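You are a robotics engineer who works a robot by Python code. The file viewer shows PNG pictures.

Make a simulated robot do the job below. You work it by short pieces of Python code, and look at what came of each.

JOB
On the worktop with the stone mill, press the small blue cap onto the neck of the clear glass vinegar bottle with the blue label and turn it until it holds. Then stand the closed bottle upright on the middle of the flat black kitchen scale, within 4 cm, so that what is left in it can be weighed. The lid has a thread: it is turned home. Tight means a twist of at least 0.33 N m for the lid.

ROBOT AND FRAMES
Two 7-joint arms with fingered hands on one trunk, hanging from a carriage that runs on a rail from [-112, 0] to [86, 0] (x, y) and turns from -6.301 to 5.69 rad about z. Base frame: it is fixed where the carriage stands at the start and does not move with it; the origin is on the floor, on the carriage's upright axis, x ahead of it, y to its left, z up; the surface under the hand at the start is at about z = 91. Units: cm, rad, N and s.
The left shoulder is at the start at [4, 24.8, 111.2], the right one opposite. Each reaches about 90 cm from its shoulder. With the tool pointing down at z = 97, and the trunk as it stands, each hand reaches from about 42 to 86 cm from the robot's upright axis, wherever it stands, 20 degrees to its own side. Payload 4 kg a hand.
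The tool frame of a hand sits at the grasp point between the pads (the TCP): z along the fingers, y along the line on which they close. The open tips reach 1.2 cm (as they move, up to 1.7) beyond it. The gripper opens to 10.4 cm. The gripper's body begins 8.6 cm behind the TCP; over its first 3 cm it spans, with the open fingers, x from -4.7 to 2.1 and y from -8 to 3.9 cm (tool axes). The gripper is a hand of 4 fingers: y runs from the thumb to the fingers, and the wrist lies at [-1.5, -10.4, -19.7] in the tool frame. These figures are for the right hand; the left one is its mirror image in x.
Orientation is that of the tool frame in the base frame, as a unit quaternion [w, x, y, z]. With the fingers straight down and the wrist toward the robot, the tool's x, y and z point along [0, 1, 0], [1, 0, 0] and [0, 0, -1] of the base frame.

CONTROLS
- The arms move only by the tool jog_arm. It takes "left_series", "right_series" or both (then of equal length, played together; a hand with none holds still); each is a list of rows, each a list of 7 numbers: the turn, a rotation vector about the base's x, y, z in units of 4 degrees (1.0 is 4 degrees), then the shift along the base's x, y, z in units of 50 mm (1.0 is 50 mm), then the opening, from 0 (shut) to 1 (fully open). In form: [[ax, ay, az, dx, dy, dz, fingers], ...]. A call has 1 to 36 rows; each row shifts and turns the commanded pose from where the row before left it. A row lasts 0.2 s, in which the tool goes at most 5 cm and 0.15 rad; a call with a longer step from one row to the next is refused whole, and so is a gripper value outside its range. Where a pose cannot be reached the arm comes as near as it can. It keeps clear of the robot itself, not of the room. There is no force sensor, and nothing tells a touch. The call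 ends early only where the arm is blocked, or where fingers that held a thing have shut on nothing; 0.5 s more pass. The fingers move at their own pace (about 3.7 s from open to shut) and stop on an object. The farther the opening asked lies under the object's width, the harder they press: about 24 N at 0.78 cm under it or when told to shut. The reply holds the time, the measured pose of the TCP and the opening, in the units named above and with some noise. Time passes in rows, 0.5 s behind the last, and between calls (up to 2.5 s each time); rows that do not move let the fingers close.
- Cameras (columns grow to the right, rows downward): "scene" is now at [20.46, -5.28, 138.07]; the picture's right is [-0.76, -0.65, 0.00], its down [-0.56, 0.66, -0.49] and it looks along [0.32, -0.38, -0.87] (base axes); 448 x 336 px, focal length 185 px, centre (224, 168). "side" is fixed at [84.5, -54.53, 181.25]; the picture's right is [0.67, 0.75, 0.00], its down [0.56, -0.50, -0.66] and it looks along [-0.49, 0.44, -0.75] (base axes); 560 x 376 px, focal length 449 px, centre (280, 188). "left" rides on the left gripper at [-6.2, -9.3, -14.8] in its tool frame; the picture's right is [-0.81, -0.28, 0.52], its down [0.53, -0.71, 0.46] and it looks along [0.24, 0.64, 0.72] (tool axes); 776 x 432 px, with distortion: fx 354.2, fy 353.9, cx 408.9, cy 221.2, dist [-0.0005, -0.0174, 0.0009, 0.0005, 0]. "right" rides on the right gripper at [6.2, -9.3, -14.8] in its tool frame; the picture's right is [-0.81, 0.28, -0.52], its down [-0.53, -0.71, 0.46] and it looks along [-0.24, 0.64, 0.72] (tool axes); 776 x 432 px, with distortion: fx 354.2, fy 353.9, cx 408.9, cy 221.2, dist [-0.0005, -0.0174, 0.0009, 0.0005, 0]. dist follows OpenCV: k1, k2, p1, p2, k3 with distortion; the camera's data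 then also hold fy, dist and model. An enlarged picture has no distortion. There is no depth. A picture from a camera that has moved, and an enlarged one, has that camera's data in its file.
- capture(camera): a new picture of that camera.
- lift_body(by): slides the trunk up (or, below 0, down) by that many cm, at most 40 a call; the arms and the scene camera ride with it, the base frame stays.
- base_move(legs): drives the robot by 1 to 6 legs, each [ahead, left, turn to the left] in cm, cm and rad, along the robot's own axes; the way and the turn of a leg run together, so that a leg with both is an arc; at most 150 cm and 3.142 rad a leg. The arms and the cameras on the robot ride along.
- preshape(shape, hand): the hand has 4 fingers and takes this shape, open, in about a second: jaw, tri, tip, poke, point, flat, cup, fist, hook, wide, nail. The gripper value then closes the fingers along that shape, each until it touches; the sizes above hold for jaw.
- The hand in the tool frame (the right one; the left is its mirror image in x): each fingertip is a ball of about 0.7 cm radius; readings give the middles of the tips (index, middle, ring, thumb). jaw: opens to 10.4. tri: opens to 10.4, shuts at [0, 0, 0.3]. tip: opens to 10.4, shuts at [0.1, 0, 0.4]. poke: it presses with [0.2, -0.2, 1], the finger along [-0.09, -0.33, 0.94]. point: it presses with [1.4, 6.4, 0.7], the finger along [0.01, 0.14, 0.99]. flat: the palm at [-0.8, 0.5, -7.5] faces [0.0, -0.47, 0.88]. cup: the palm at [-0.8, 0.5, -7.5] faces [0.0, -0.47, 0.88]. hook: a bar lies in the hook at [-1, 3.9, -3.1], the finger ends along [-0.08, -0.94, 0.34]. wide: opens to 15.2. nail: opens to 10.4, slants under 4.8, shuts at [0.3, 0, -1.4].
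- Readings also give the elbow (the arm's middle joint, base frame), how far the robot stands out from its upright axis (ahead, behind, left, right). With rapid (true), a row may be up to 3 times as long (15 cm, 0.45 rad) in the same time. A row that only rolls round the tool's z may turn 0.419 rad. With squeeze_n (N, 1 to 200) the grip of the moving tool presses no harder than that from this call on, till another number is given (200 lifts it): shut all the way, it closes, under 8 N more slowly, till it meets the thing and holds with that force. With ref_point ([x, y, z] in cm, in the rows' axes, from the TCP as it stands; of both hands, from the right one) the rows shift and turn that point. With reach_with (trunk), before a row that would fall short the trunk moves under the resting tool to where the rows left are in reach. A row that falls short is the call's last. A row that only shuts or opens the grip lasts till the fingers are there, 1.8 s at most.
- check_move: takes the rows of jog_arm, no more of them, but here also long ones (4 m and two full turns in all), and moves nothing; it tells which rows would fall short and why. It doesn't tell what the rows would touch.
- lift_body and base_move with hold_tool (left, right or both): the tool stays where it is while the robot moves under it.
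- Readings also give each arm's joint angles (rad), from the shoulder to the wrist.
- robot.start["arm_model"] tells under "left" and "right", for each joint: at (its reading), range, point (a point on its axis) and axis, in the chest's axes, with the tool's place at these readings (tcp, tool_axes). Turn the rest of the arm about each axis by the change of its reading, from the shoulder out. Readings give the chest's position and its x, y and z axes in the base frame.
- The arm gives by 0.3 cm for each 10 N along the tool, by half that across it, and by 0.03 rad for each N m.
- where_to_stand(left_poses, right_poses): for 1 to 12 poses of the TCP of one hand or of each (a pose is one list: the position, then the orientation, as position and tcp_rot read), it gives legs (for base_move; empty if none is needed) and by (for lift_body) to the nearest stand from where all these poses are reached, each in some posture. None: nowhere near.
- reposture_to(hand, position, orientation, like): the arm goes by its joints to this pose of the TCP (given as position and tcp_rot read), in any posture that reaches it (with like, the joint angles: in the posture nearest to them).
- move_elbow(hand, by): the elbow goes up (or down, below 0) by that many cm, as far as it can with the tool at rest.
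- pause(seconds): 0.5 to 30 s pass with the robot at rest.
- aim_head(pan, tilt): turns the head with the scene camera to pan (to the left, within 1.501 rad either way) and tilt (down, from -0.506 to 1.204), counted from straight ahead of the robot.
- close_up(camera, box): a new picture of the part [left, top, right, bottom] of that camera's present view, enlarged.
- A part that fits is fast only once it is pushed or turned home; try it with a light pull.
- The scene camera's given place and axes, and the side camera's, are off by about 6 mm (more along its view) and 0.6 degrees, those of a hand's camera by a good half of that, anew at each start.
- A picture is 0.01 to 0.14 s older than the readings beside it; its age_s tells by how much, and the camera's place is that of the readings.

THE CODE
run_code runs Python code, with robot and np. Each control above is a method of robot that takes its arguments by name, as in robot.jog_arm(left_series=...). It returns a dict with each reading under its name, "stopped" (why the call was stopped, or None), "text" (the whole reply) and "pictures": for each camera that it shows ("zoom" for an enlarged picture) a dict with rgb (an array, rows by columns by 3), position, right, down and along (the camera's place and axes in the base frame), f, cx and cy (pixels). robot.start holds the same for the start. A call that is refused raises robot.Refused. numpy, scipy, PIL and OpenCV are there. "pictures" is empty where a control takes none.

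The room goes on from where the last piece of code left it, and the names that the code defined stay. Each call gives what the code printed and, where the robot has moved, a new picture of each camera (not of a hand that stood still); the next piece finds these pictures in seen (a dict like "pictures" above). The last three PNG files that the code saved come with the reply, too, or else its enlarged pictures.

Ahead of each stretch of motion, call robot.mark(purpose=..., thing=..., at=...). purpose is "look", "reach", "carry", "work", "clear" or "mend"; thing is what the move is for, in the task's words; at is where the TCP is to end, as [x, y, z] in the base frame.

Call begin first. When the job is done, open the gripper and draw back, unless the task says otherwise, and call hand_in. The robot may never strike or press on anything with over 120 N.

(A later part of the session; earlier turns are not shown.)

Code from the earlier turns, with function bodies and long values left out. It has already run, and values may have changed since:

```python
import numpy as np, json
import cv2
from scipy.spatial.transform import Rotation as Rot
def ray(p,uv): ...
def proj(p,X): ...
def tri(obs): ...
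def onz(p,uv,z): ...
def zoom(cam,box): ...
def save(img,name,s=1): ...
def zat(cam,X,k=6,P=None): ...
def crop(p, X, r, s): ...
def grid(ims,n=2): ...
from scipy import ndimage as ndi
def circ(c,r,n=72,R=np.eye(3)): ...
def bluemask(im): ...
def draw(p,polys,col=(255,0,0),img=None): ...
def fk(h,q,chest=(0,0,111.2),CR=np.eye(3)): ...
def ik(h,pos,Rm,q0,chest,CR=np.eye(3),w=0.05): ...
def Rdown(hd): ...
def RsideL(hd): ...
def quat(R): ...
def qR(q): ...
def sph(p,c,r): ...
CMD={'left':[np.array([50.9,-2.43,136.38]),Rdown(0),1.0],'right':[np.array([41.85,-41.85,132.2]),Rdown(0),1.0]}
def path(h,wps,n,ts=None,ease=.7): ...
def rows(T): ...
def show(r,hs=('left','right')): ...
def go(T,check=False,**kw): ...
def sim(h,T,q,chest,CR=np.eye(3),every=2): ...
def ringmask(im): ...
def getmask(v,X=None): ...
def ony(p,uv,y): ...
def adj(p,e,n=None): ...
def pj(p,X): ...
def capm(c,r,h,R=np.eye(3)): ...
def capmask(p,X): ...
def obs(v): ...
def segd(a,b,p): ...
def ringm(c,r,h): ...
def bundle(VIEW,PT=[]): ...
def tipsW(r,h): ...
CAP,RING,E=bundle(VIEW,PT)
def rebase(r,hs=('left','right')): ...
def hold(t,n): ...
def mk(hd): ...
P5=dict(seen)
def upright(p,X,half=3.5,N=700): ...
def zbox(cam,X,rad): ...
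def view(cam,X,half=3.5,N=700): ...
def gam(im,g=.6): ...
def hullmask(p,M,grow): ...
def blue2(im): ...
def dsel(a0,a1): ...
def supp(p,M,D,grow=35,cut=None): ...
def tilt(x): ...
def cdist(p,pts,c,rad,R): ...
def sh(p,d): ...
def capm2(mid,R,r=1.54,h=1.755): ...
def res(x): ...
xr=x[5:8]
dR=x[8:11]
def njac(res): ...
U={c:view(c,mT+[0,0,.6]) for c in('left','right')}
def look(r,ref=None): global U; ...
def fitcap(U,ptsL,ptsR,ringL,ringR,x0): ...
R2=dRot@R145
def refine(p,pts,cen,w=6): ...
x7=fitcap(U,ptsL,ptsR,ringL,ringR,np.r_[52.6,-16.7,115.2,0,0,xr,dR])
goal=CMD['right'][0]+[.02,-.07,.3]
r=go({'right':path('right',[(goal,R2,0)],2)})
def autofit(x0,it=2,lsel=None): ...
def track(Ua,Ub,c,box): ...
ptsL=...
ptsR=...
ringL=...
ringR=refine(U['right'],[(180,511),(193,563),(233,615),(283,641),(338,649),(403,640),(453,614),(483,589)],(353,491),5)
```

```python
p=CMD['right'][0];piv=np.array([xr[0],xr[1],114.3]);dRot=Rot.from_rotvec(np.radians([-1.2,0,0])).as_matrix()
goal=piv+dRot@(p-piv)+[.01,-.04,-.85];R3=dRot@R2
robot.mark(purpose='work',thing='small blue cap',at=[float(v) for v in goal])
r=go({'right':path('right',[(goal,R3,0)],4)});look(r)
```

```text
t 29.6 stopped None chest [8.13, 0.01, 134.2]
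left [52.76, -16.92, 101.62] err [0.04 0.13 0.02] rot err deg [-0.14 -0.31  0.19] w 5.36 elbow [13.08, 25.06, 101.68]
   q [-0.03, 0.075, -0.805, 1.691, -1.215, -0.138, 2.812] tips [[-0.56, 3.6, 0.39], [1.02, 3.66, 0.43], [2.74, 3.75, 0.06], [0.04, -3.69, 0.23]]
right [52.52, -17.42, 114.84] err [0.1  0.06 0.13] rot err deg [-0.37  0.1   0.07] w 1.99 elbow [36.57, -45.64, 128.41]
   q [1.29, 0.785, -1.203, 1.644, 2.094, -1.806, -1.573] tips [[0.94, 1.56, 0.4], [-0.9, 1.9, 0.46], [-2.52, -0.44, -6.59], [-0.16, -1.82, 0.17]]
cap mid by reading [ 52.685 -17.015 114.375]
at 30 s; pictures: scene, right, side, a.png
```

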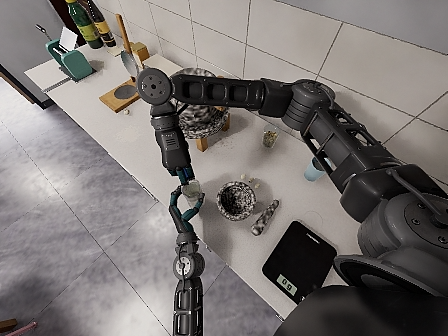

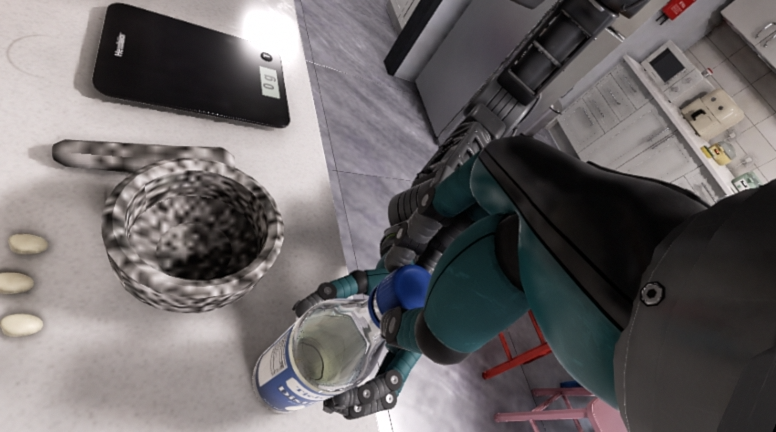

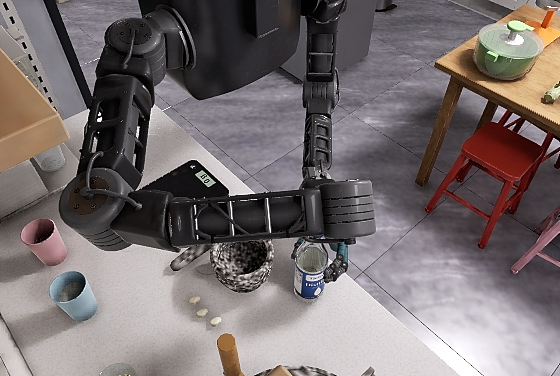

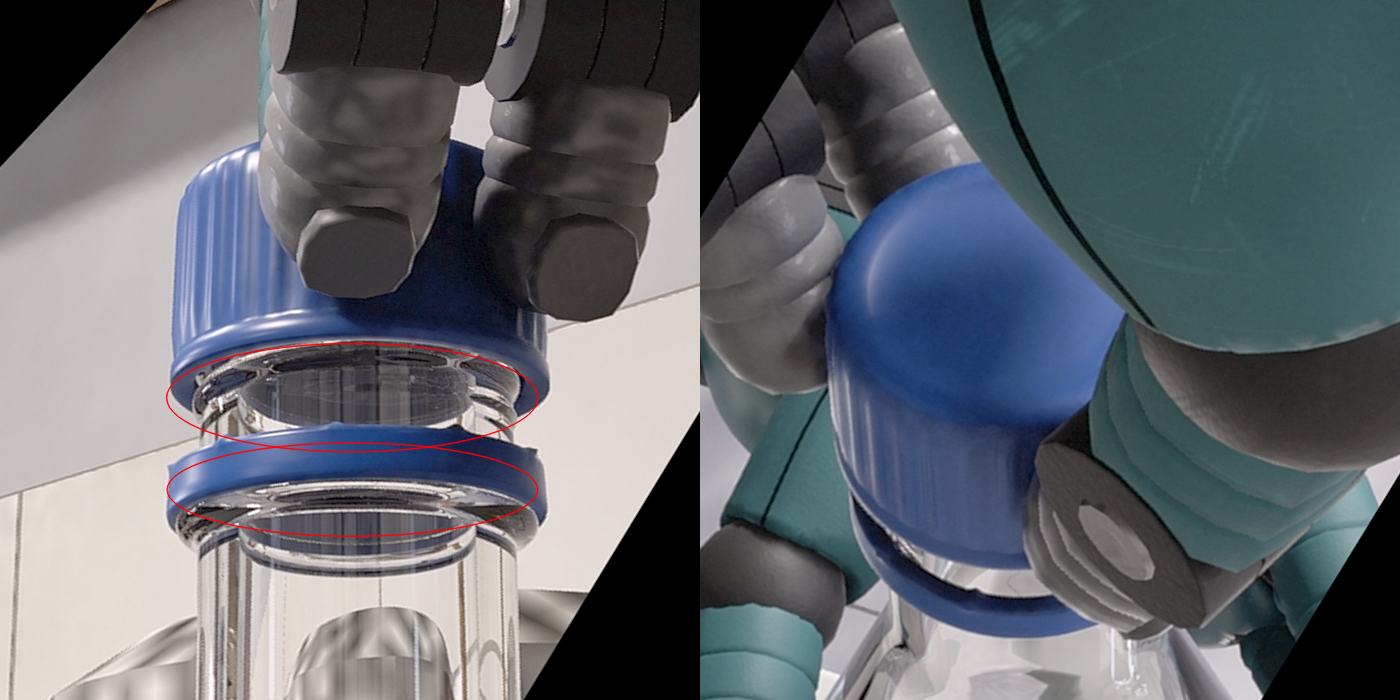

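```python
goal=CMD['right'][0]+[0,.02,-.7]
r=go({'right':path('right',[(goal,R3,0)],3)});look(r)
```

```text
t 30.4 stopped None chest [8.16, -0.0, 134.22]
left [52.76, -16.9, 101.63] err [0.04 0.15 0.03] rot err deg [-0.14 -0.31  0.19] w 5.35 elbow [12.85, 24.98, 101.72]
   q [-0.031, 0.073, -0.803, 1.691, -1.218, -0.134, 2.813] tips [[-0.56, 3.6, 0.39], [1.08, 3.58, 0.48], [2.74, 3.75, 0.06], [0.04, -3.69, 0.23]]
right [52.52, -17.37, 114.46] err [0.1  0.09 0.45] rot err deg [-0.16 -0.05  0.12] w 2.01 elbow [36.21, -45.67, 128.12]
   q [1.281, 0.784, -1.203, 1.644, 2.087, -1.801, -1.578] tips [[0.94, 1.56, 0.4], [-0.9, 1.9, 0.46], [-2.52, -0.44, -6.59], [-0.16, -1.82, 0.17]]
cap mid by reading [ 52.686 -16.963 113.997]
at 30 s; pictures: scene, right, side, a.png
```

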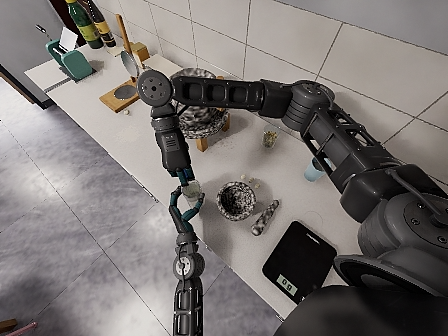

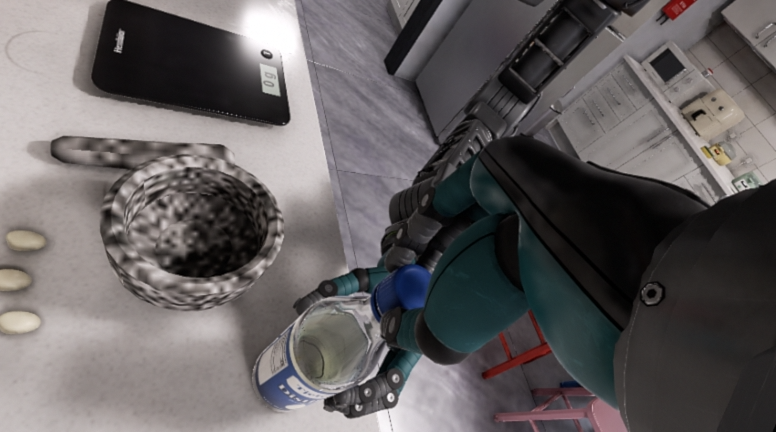

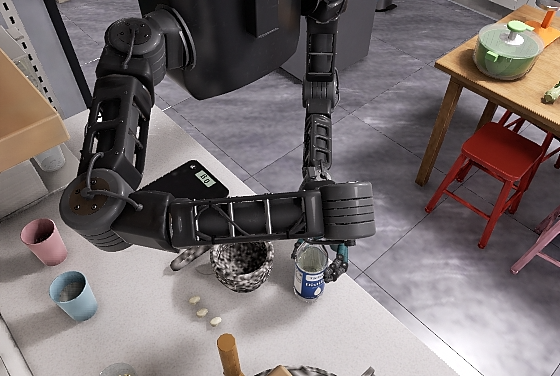

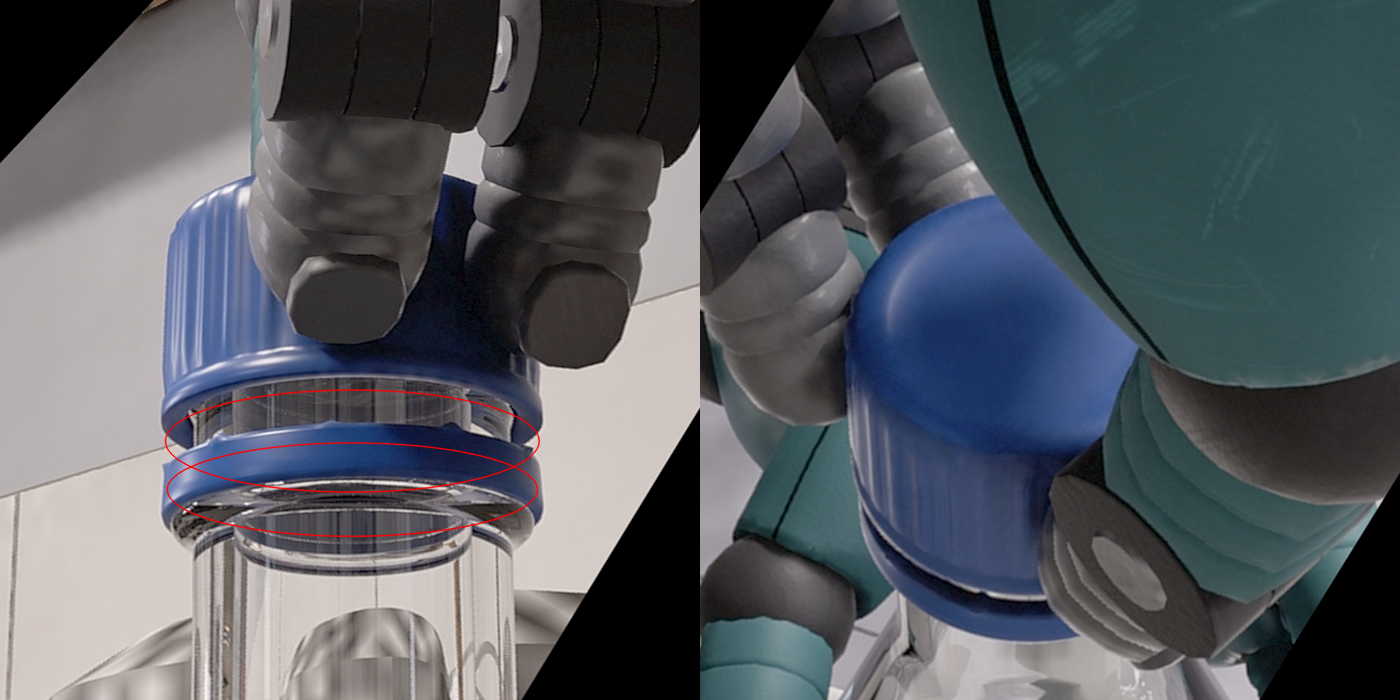

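```python
r9=r;U9=dict(U)
LB=[560,90,700,230];L9=zoom('left',LB);S9=zoom('side',[270,205,360,305])
def turn(deg,cen,dz=0,g=None,extra=(0,0,0),n=None,Rend=None):
    p0,R0,g0=CMD['right'];n=n or int(np.ceil(abs(deg)/7.3));u=np.linspace(0,1,n+1);s=.7*u+.3*(3*u**2-2*u**3);c=np.array([cen[0],cen[1],p0[2]]);T=[]
    w=np.zeros(3) if Rend is None else Rot.from_matrix(Rend@(Rot.from_rotvec([0,0,np.radians(deg)]).as_matrix()@R0).T).as_rotvec()
    for k in s:
        Rz=Rot.from_rotvec([0,0,np.radians(deg*k)]).as_matrix();T.append((c+Rz@(p0-c)+k*(np.array(extra)+[0,0,dz]),Rot.from_rotvec(k*w).as_matrix()@Rz@R0,g0 if g is None else g))
    return T
cen=CMD['right'][0][:2]+[.33,.29]
T=turn(-100,cen,-.09);go({'right':T},check=True)
robot.mark(purpose='work',thing='small blue cap',at=[float(v) for v in T[-1][0]])
r=go({'right':T});look(r)
def cmp():
    global Lc,Sc
    Lc=zoom('left',LB);Sc=zoom('side',[270,205,360,305])
    save(np.vstack([np.hstack([gam(L9['rgb'][:,108:668]),gam(Lc['rgb'][:,108:668])]),np.hstack([S9['rgb'],Sc['rgb']])]),'b.png',1.3)
cmp()
```

```text
every row is in reach
right fingertips at the last pose, as now bent (base frame): [[52.9, -15.0, 113.6], [54.5, -15.9, 113.6], [53.7, -19.0, 120.5], [51.3, -18.2, 113.6]]
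t 33.7 stopped None chest [8.22, -0.11, 134.21]
left [52.81, -16.92, 101.62] err [0.09 0.13 0.02] rot err deg [-0.14 -0.31  0.19] w 5.35 elbow [13.23, 24.91, 101.68]
   q [-0.033, 0.07, -0.799, 1.688, -1.223, -0.129, 2.815] tips [[-0.51, 3.54, 0.46], [1.08, 3.58, 0.48], [2.74, 3.75, 0.06], [-0.12, -3.71, 0.26]]
right [52.47, -16.7, 114.22] err [-0.05  0.09  0.3 ] rot err deg [ 0.19 -0.25  0.22] w 1.98 elbow [25.13, -54.63, 130.56]
   q [1.215, 1.244, -1.22, 2.309, 1.29, -0.976, 0.311] tips [[0.94, 1.56, 0.4], [-1.03, 2.03, 0.44], [-2.52, -0.44, -6.59], [-0.15, -1.93, 0.14]]
cap mid by reading [ 52.846 -16.932 113.759]
at 34 s; pictures: scene, right, side, a.png, b.png
```

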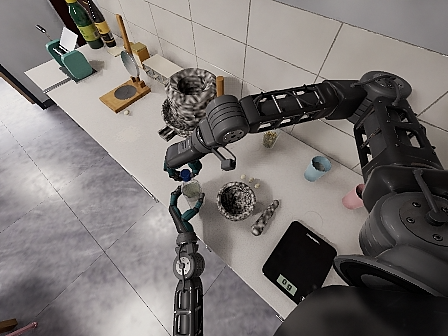

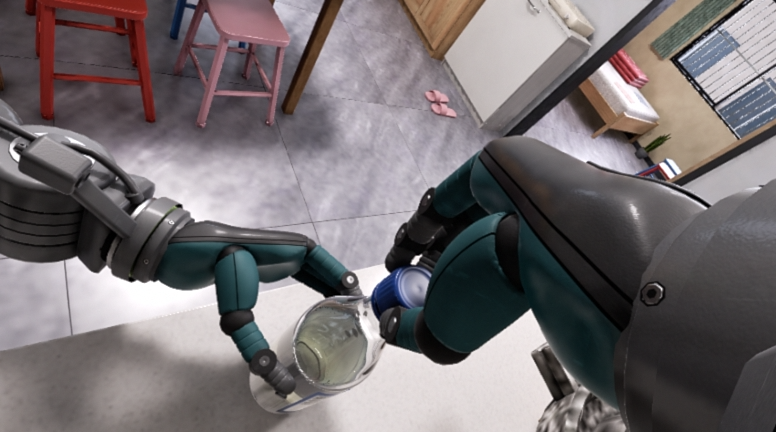

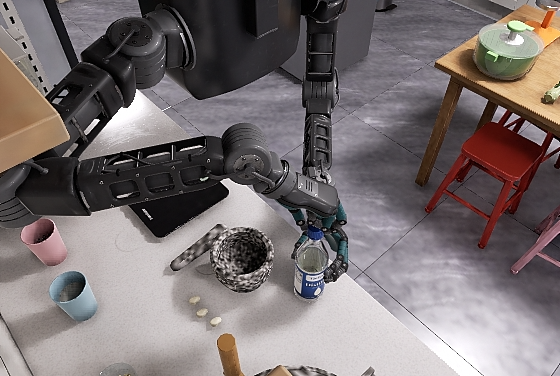

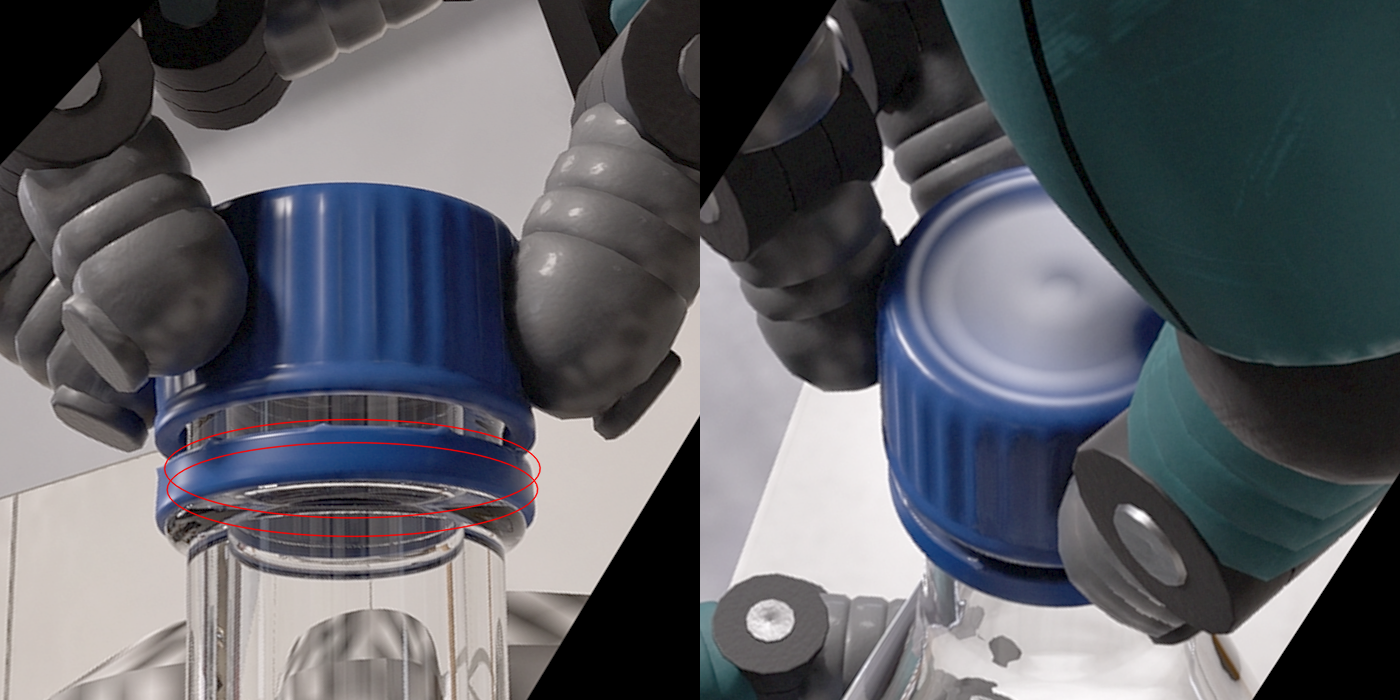

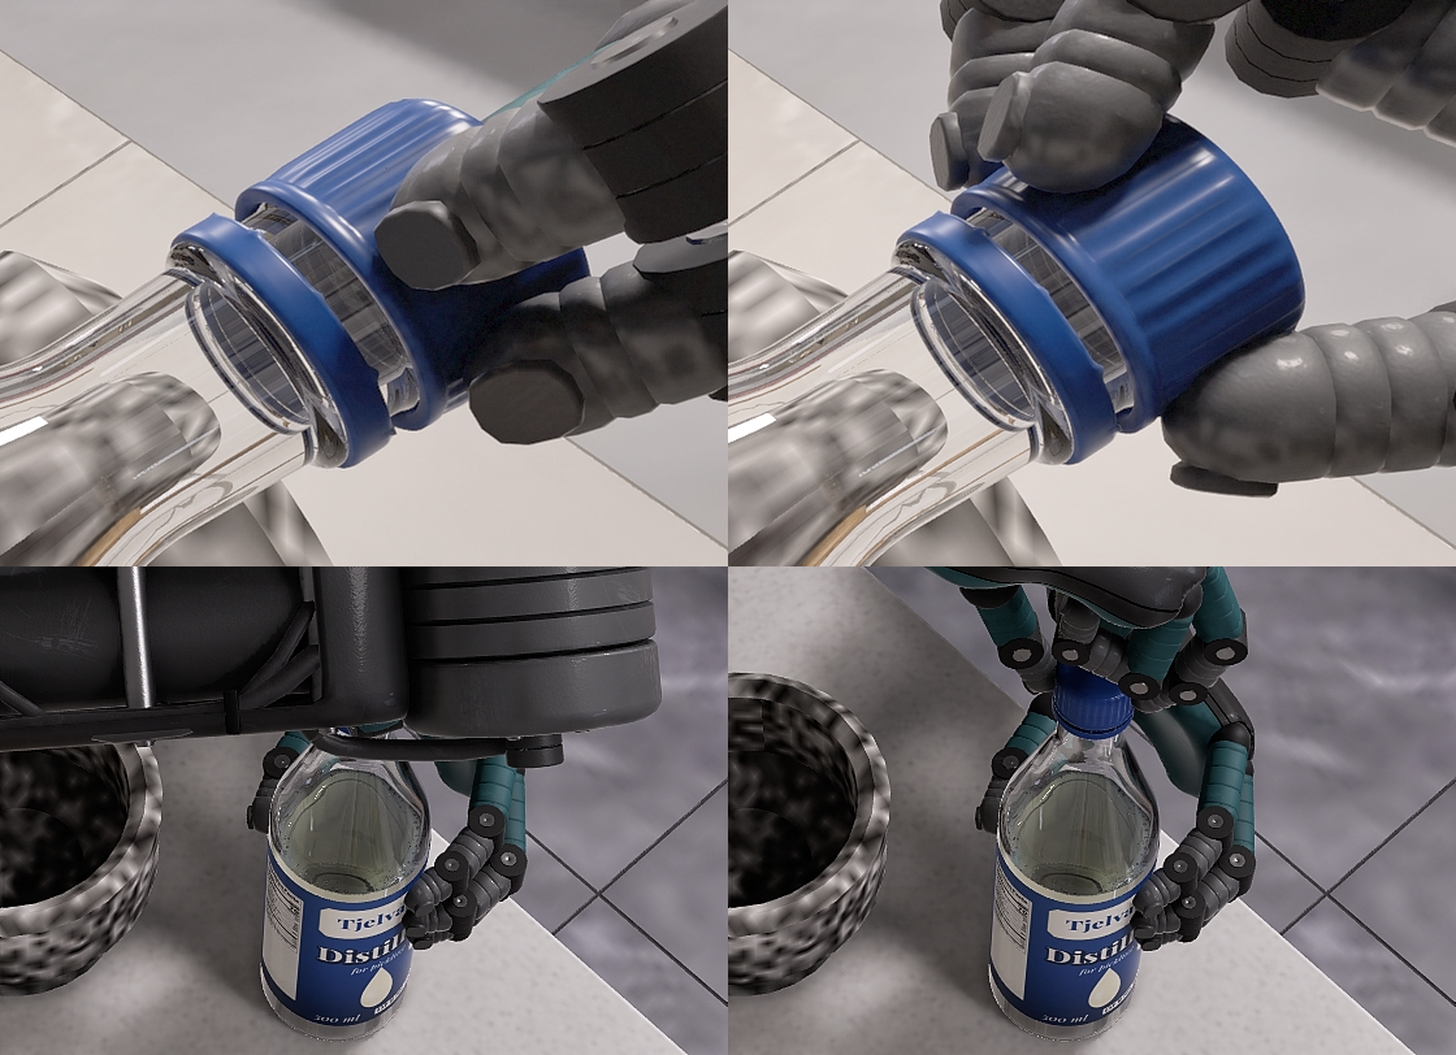

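```python
r10=r;L10=Lc
print('shelf underside at the wall',ony(adj(P5['left'],E['left']),(592,48),-72))
T=turn(-90,cen+[-.03,-.02],-.11,extra=(-.03,-.03,0));go({'right':T},check=True)
robot.mark(purpose='work',thing='small blue cap',at=[float(v) for v in T[-1][0]])
r=go({'right':T});look(r);cmp()
```

```text
shelf underside at the wall [168.493 -72.    164.131]
every row is in reach
right fingertips at the last pose, as now bent (base frame): [[54.8, -17.4, 113.5], [53.8, -19.1, 113.5], [50.8, -18.2, 120.4], [51.7, -15.7, 113.5]]
t 36.8 stopped None chest [8.12, -0.01, 134.17]
left [52.82, -17.11, 101.69] err [ 0.1  -0.06  0.09] rot err deg [-0.15 -0.19  0.07] w 5.35 elbow [13.66, 25.4, 101.45]
   q [-0.023, 0.077, -0.813, 1.691, -1.206, -0.143, 2.81] tips [[-0.6, 3.57, 0.42], [1.08, 3.58, 0.48], [2.74, 3.75, 0.06], [0.03, -3.69, 0.3]]
right [53.1, -16.78, 114.19] err [0.01 0.24 0.38] rot err deg [ 0.21 -0.1  -0.03] w 1.99 elbow [37.97, -44.42, 132.8]
   q [1.52, 0.747, -1.545, 2.239, 0.965, -2.016, 2.14] tips [[0.92, 1.35, 0.37], [-1.03, 2.03, 0.44], [-2.52, -0.44, -6.59], [-0.25, -1.97, 0.17]]
cap mid by reading [ 52.866 -17.151 113.727]
at 37 s; pictures: scene, right, side, a.png, b.png
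```

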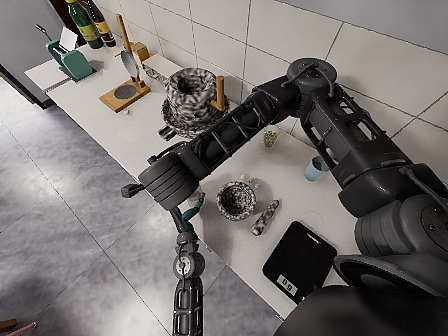

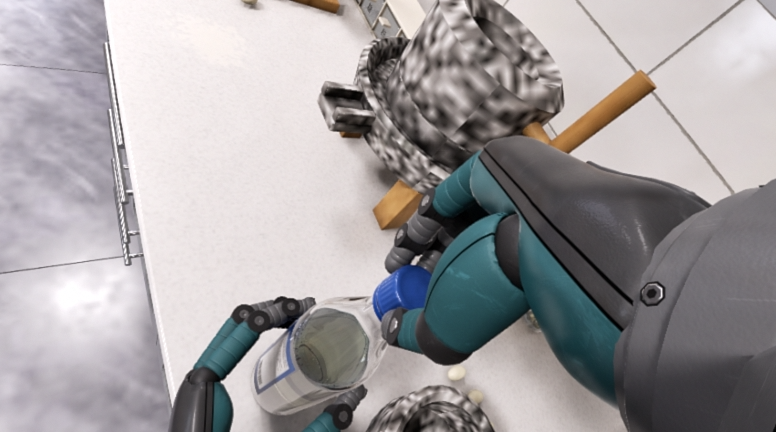

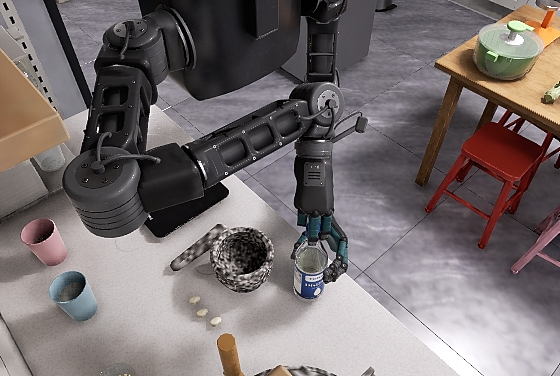

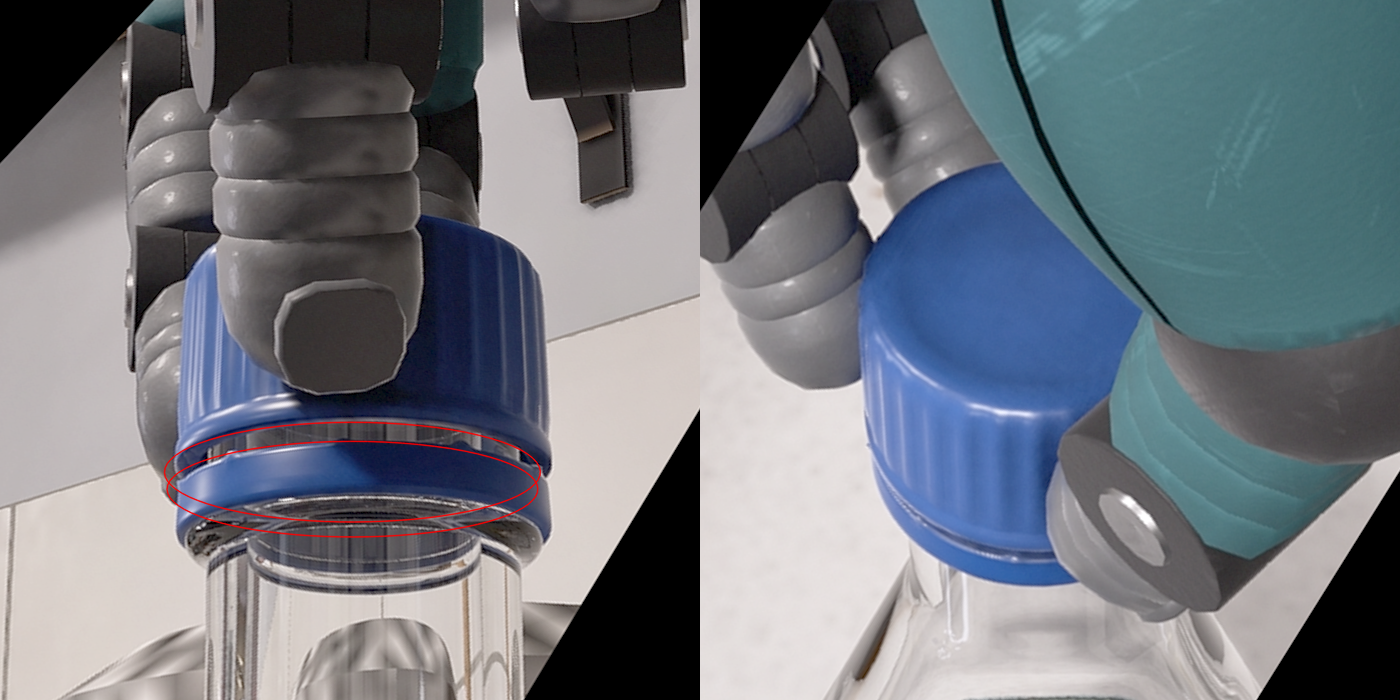

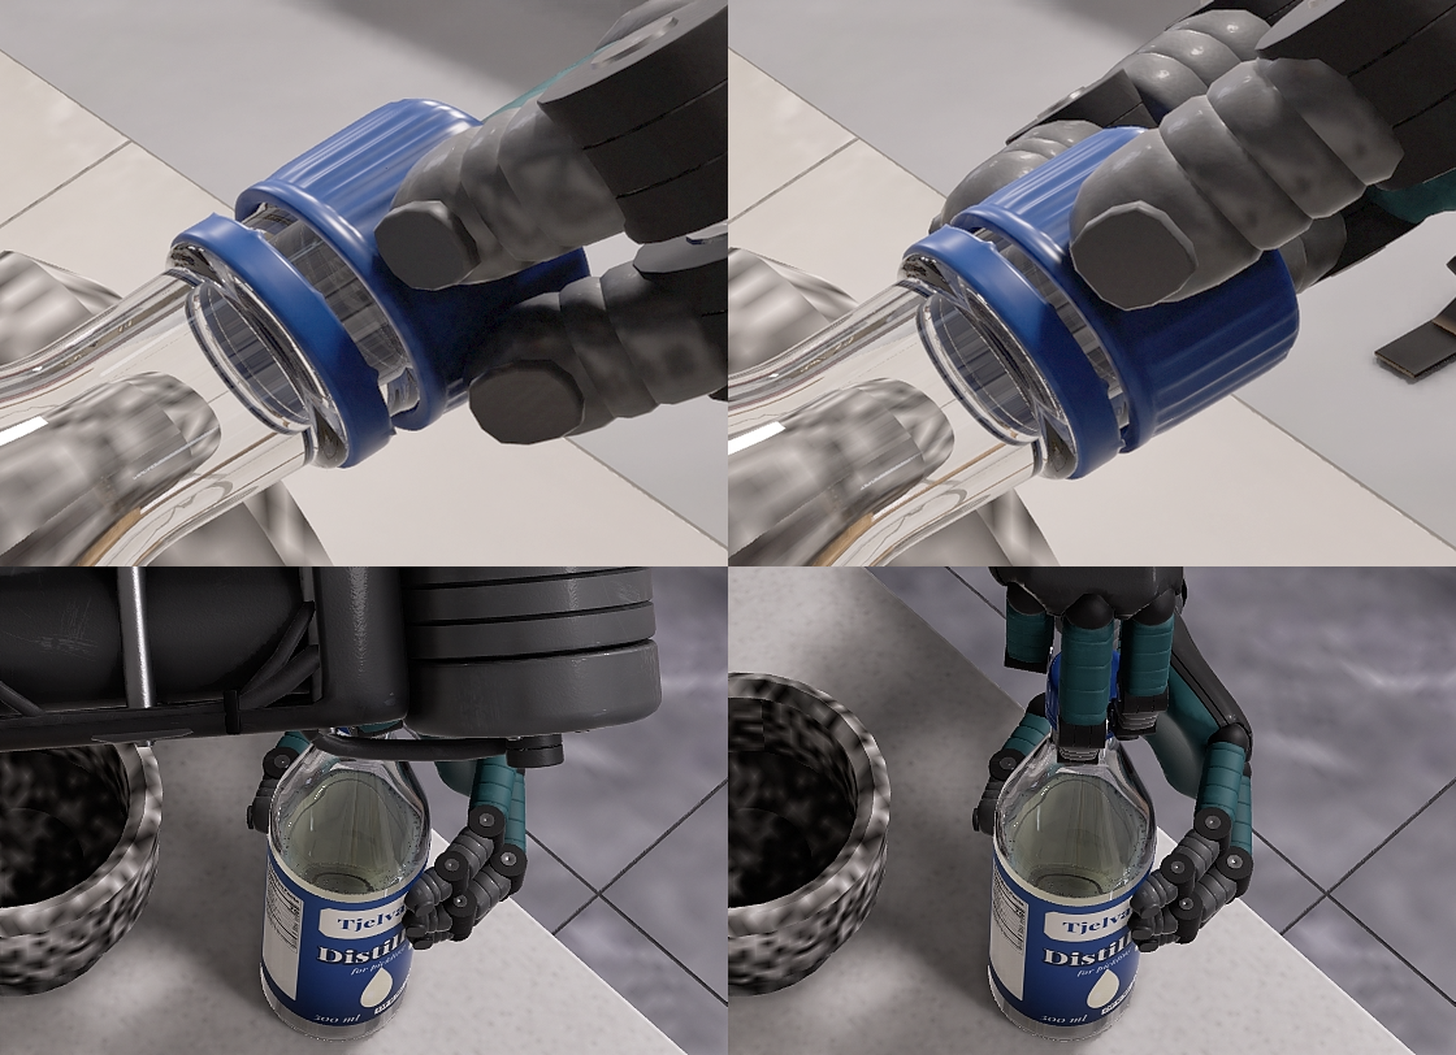

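```python
r11=r;L11=Lc
p0,R0,_=CMD['right'];goal=np.array([52.51,-17.35,114.05])
T=turn(165,p0[:2],g=.5,extra=goal-p0,Rend=Rdown(120));T=[(p0,R0,0)]+T
go({'right':T},check=True)
robot.mark(purpose='work',thing='small blue cap',at=[float(v) for v in goal])
r=go({'right':T});look(r)
tw=tipsW(r,'right')
save(np.hstack([draw(U[c],[sph(U[c],t,.7) for t in tw[[0,1,3]]]+[circ(np.r_[r['right_position'][:2],114.57],1.54),circ(np.r_[r['right_position'][:2],112.46],1.535)],img=gam(U[c]['rgb'])) for c in U]),'a.png');cmp()
```

```text
every row is in reach
right fingertips at the last pose, as now bent (base frame): [[51.0, -16.5, 113.6], [52.3, -15.0, 113.6], [54.8, -16.3, 120.6], [53.6, -18.8, 113.8]]
t 42.9 stopped None chest [8.21, -0.03, 134.05]
left [52.63, -16.99, 101.74] err [-0.09  0.06  0.14] rot err deg [-0.14 -0.31  0.19] w 5.37 elbow [13.24, 24.86, 101.6]
   q [-0.03, 0.075, -0.805, 1.693, -1.213, -0.138, 2.81] tips [[-0.6, 3.57, 0.42], [1.08, 3.58, 0.48], [2.74, 3.75, 0.06], [0.03, -3.69, 0.3]]
right [52.52, -17.4, 114.1] err [ 0.01 -0.05  0.05] rot err deg [-0.08 -0.14  0.38] w 5.22 elbow [33.52, -49.63, 133.84]
   q [1.541, 0.963, -1.541, 1.801, 2.175, -1.393, -1.314] tips [[0.89, 3.42, 0.39], [-0.86, 3.37, 0.48], [-2.53, -0.73, -5.52], [-0.02, -3.39, 0.32]]
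cap mid by reading [ 52.853 -17.122 113.632]
at 43 s; pictures: scene, right, side, a.png, b.png
```

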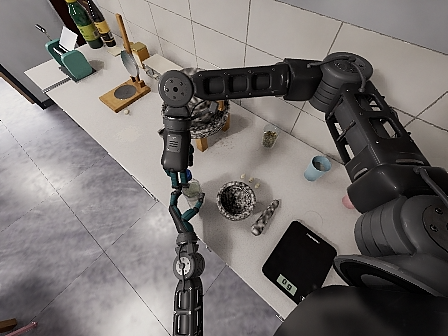

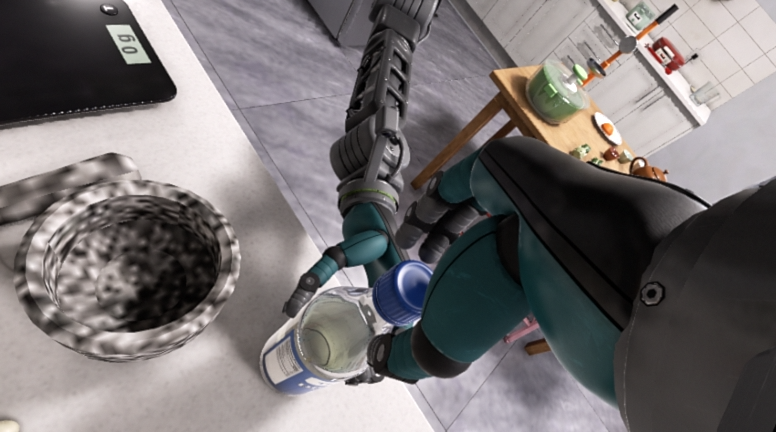

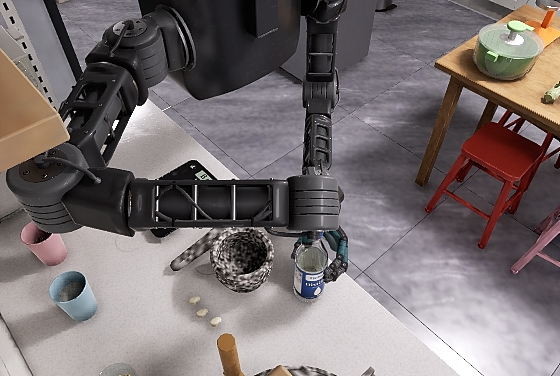

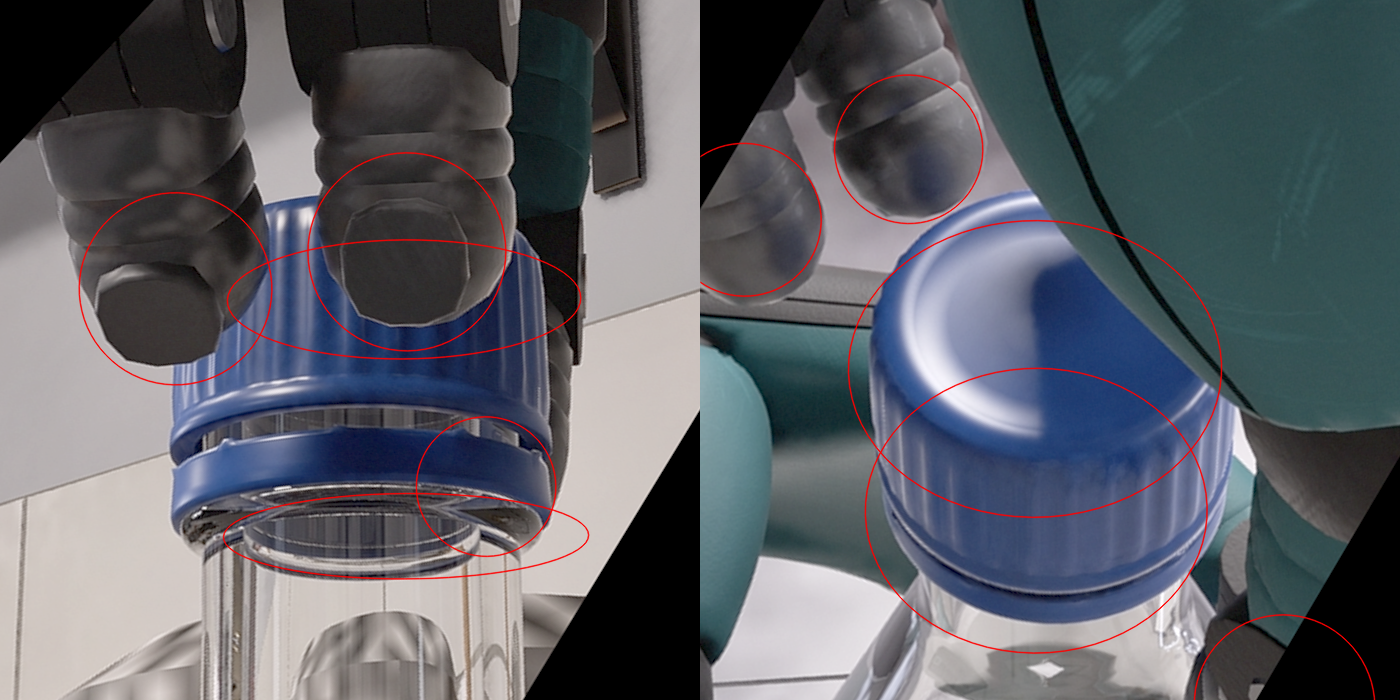

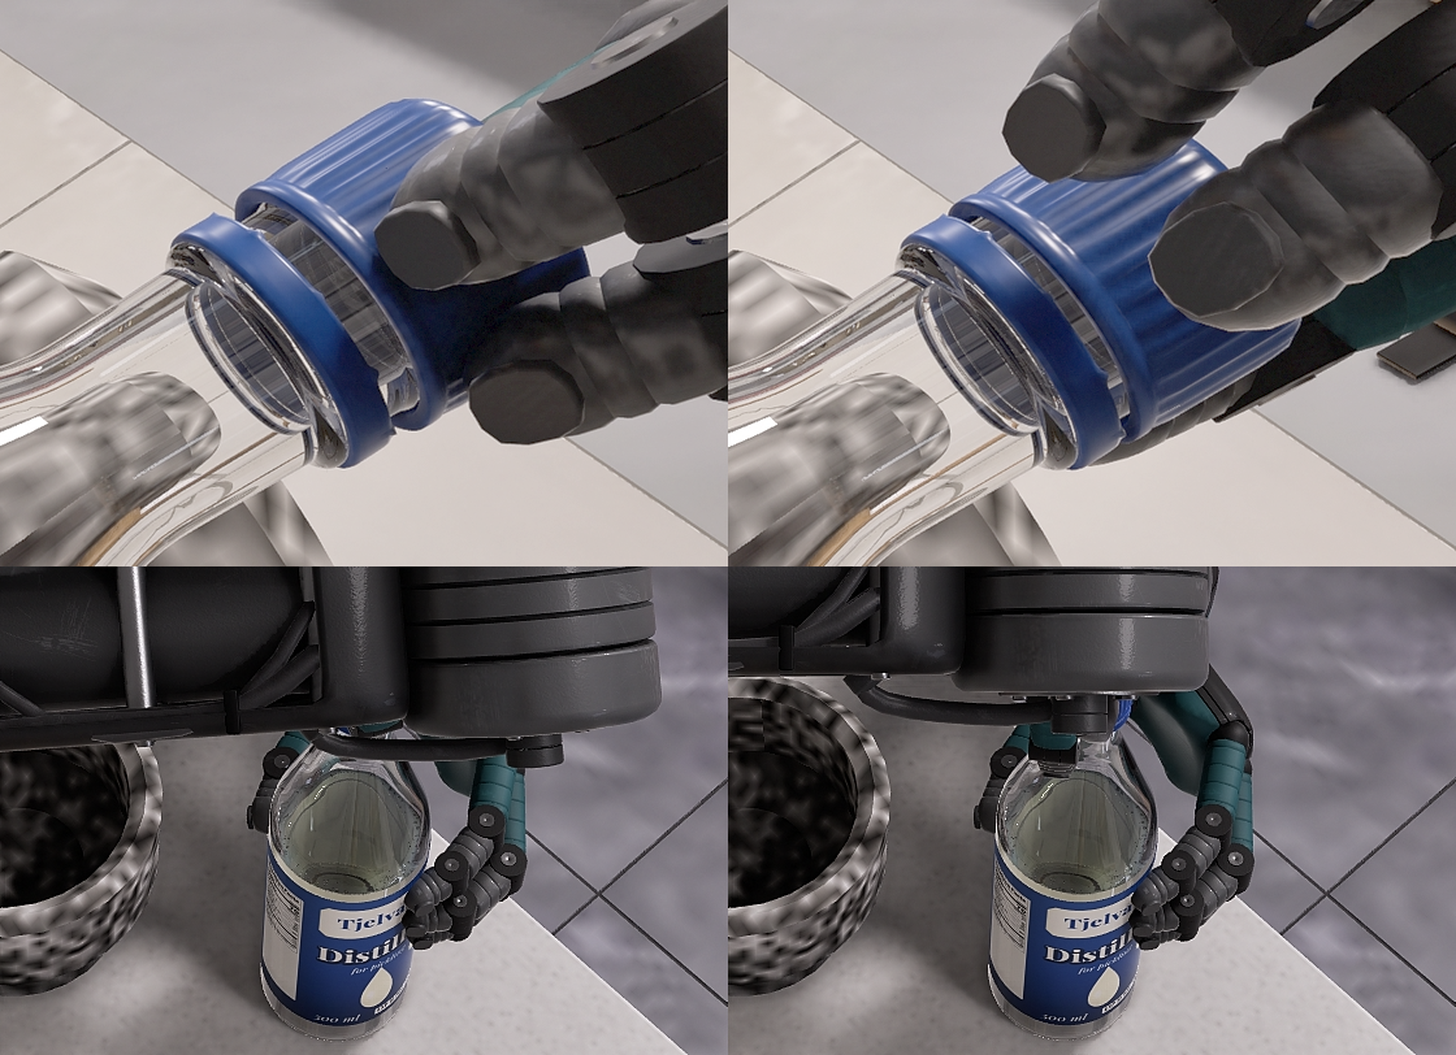

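```python
p0,R0,_=CMD['right'];p1=p0+[.02,.27,-.03]
T=[(p0,R0,.5),(p1,R0,.42),(p1,R0,0.),(p1,R0,0.)]
CMD['right']=[p1,R0,0.]
T+=turn(-80,p1[:2]+[.17,.05],-.22,extra=(-.1,0,0))[1:]
robot.mark(purpose='work',thing='small blue cap',at=[float(v) for v in T[-1][0]])
r=go({'right':T});look(r);cmp()
```

```text
t 47.3 stopped None chest [8.21, 0.02, 134.23]
left [52.74, -16.92, 101.6] err [0.02 0.13 0.  ] rot err deg [-0.05 -0.06 -0.16] w 5.4 elbow [13.24, 24.96, 101.68]
   q [-0.028, 0.073, -0.803, 1.686, -1.215, -0.129, 2.813] tips [[-0.6, 3.57, 0.42], [1.08, 3.58, 0.48], [2.83, 3.74, 0.04], [0.03, -3.69, 0.3]]
right [52.4, -16.66, 113.81] err [-0.12  0.21  0.01] rot err deg [0.15 0.31 0.31] w 2.0 elbow [26.18, -53.94, 134.68]
   q [1.632, 1.218, -1.656, 2.297, 1.302, -0.941, 0.468] tips [[0.87, 1.29, 0.25], [-1.06, 1.92, 0.38], [-2.48, -0.36, -6.61], [-0.6, -1.92, 0.16]]
cap mid by reading [ 52.729 -16.938 113.339]
at 47 s; pictures: scene, right, side, a.png, b.png
```

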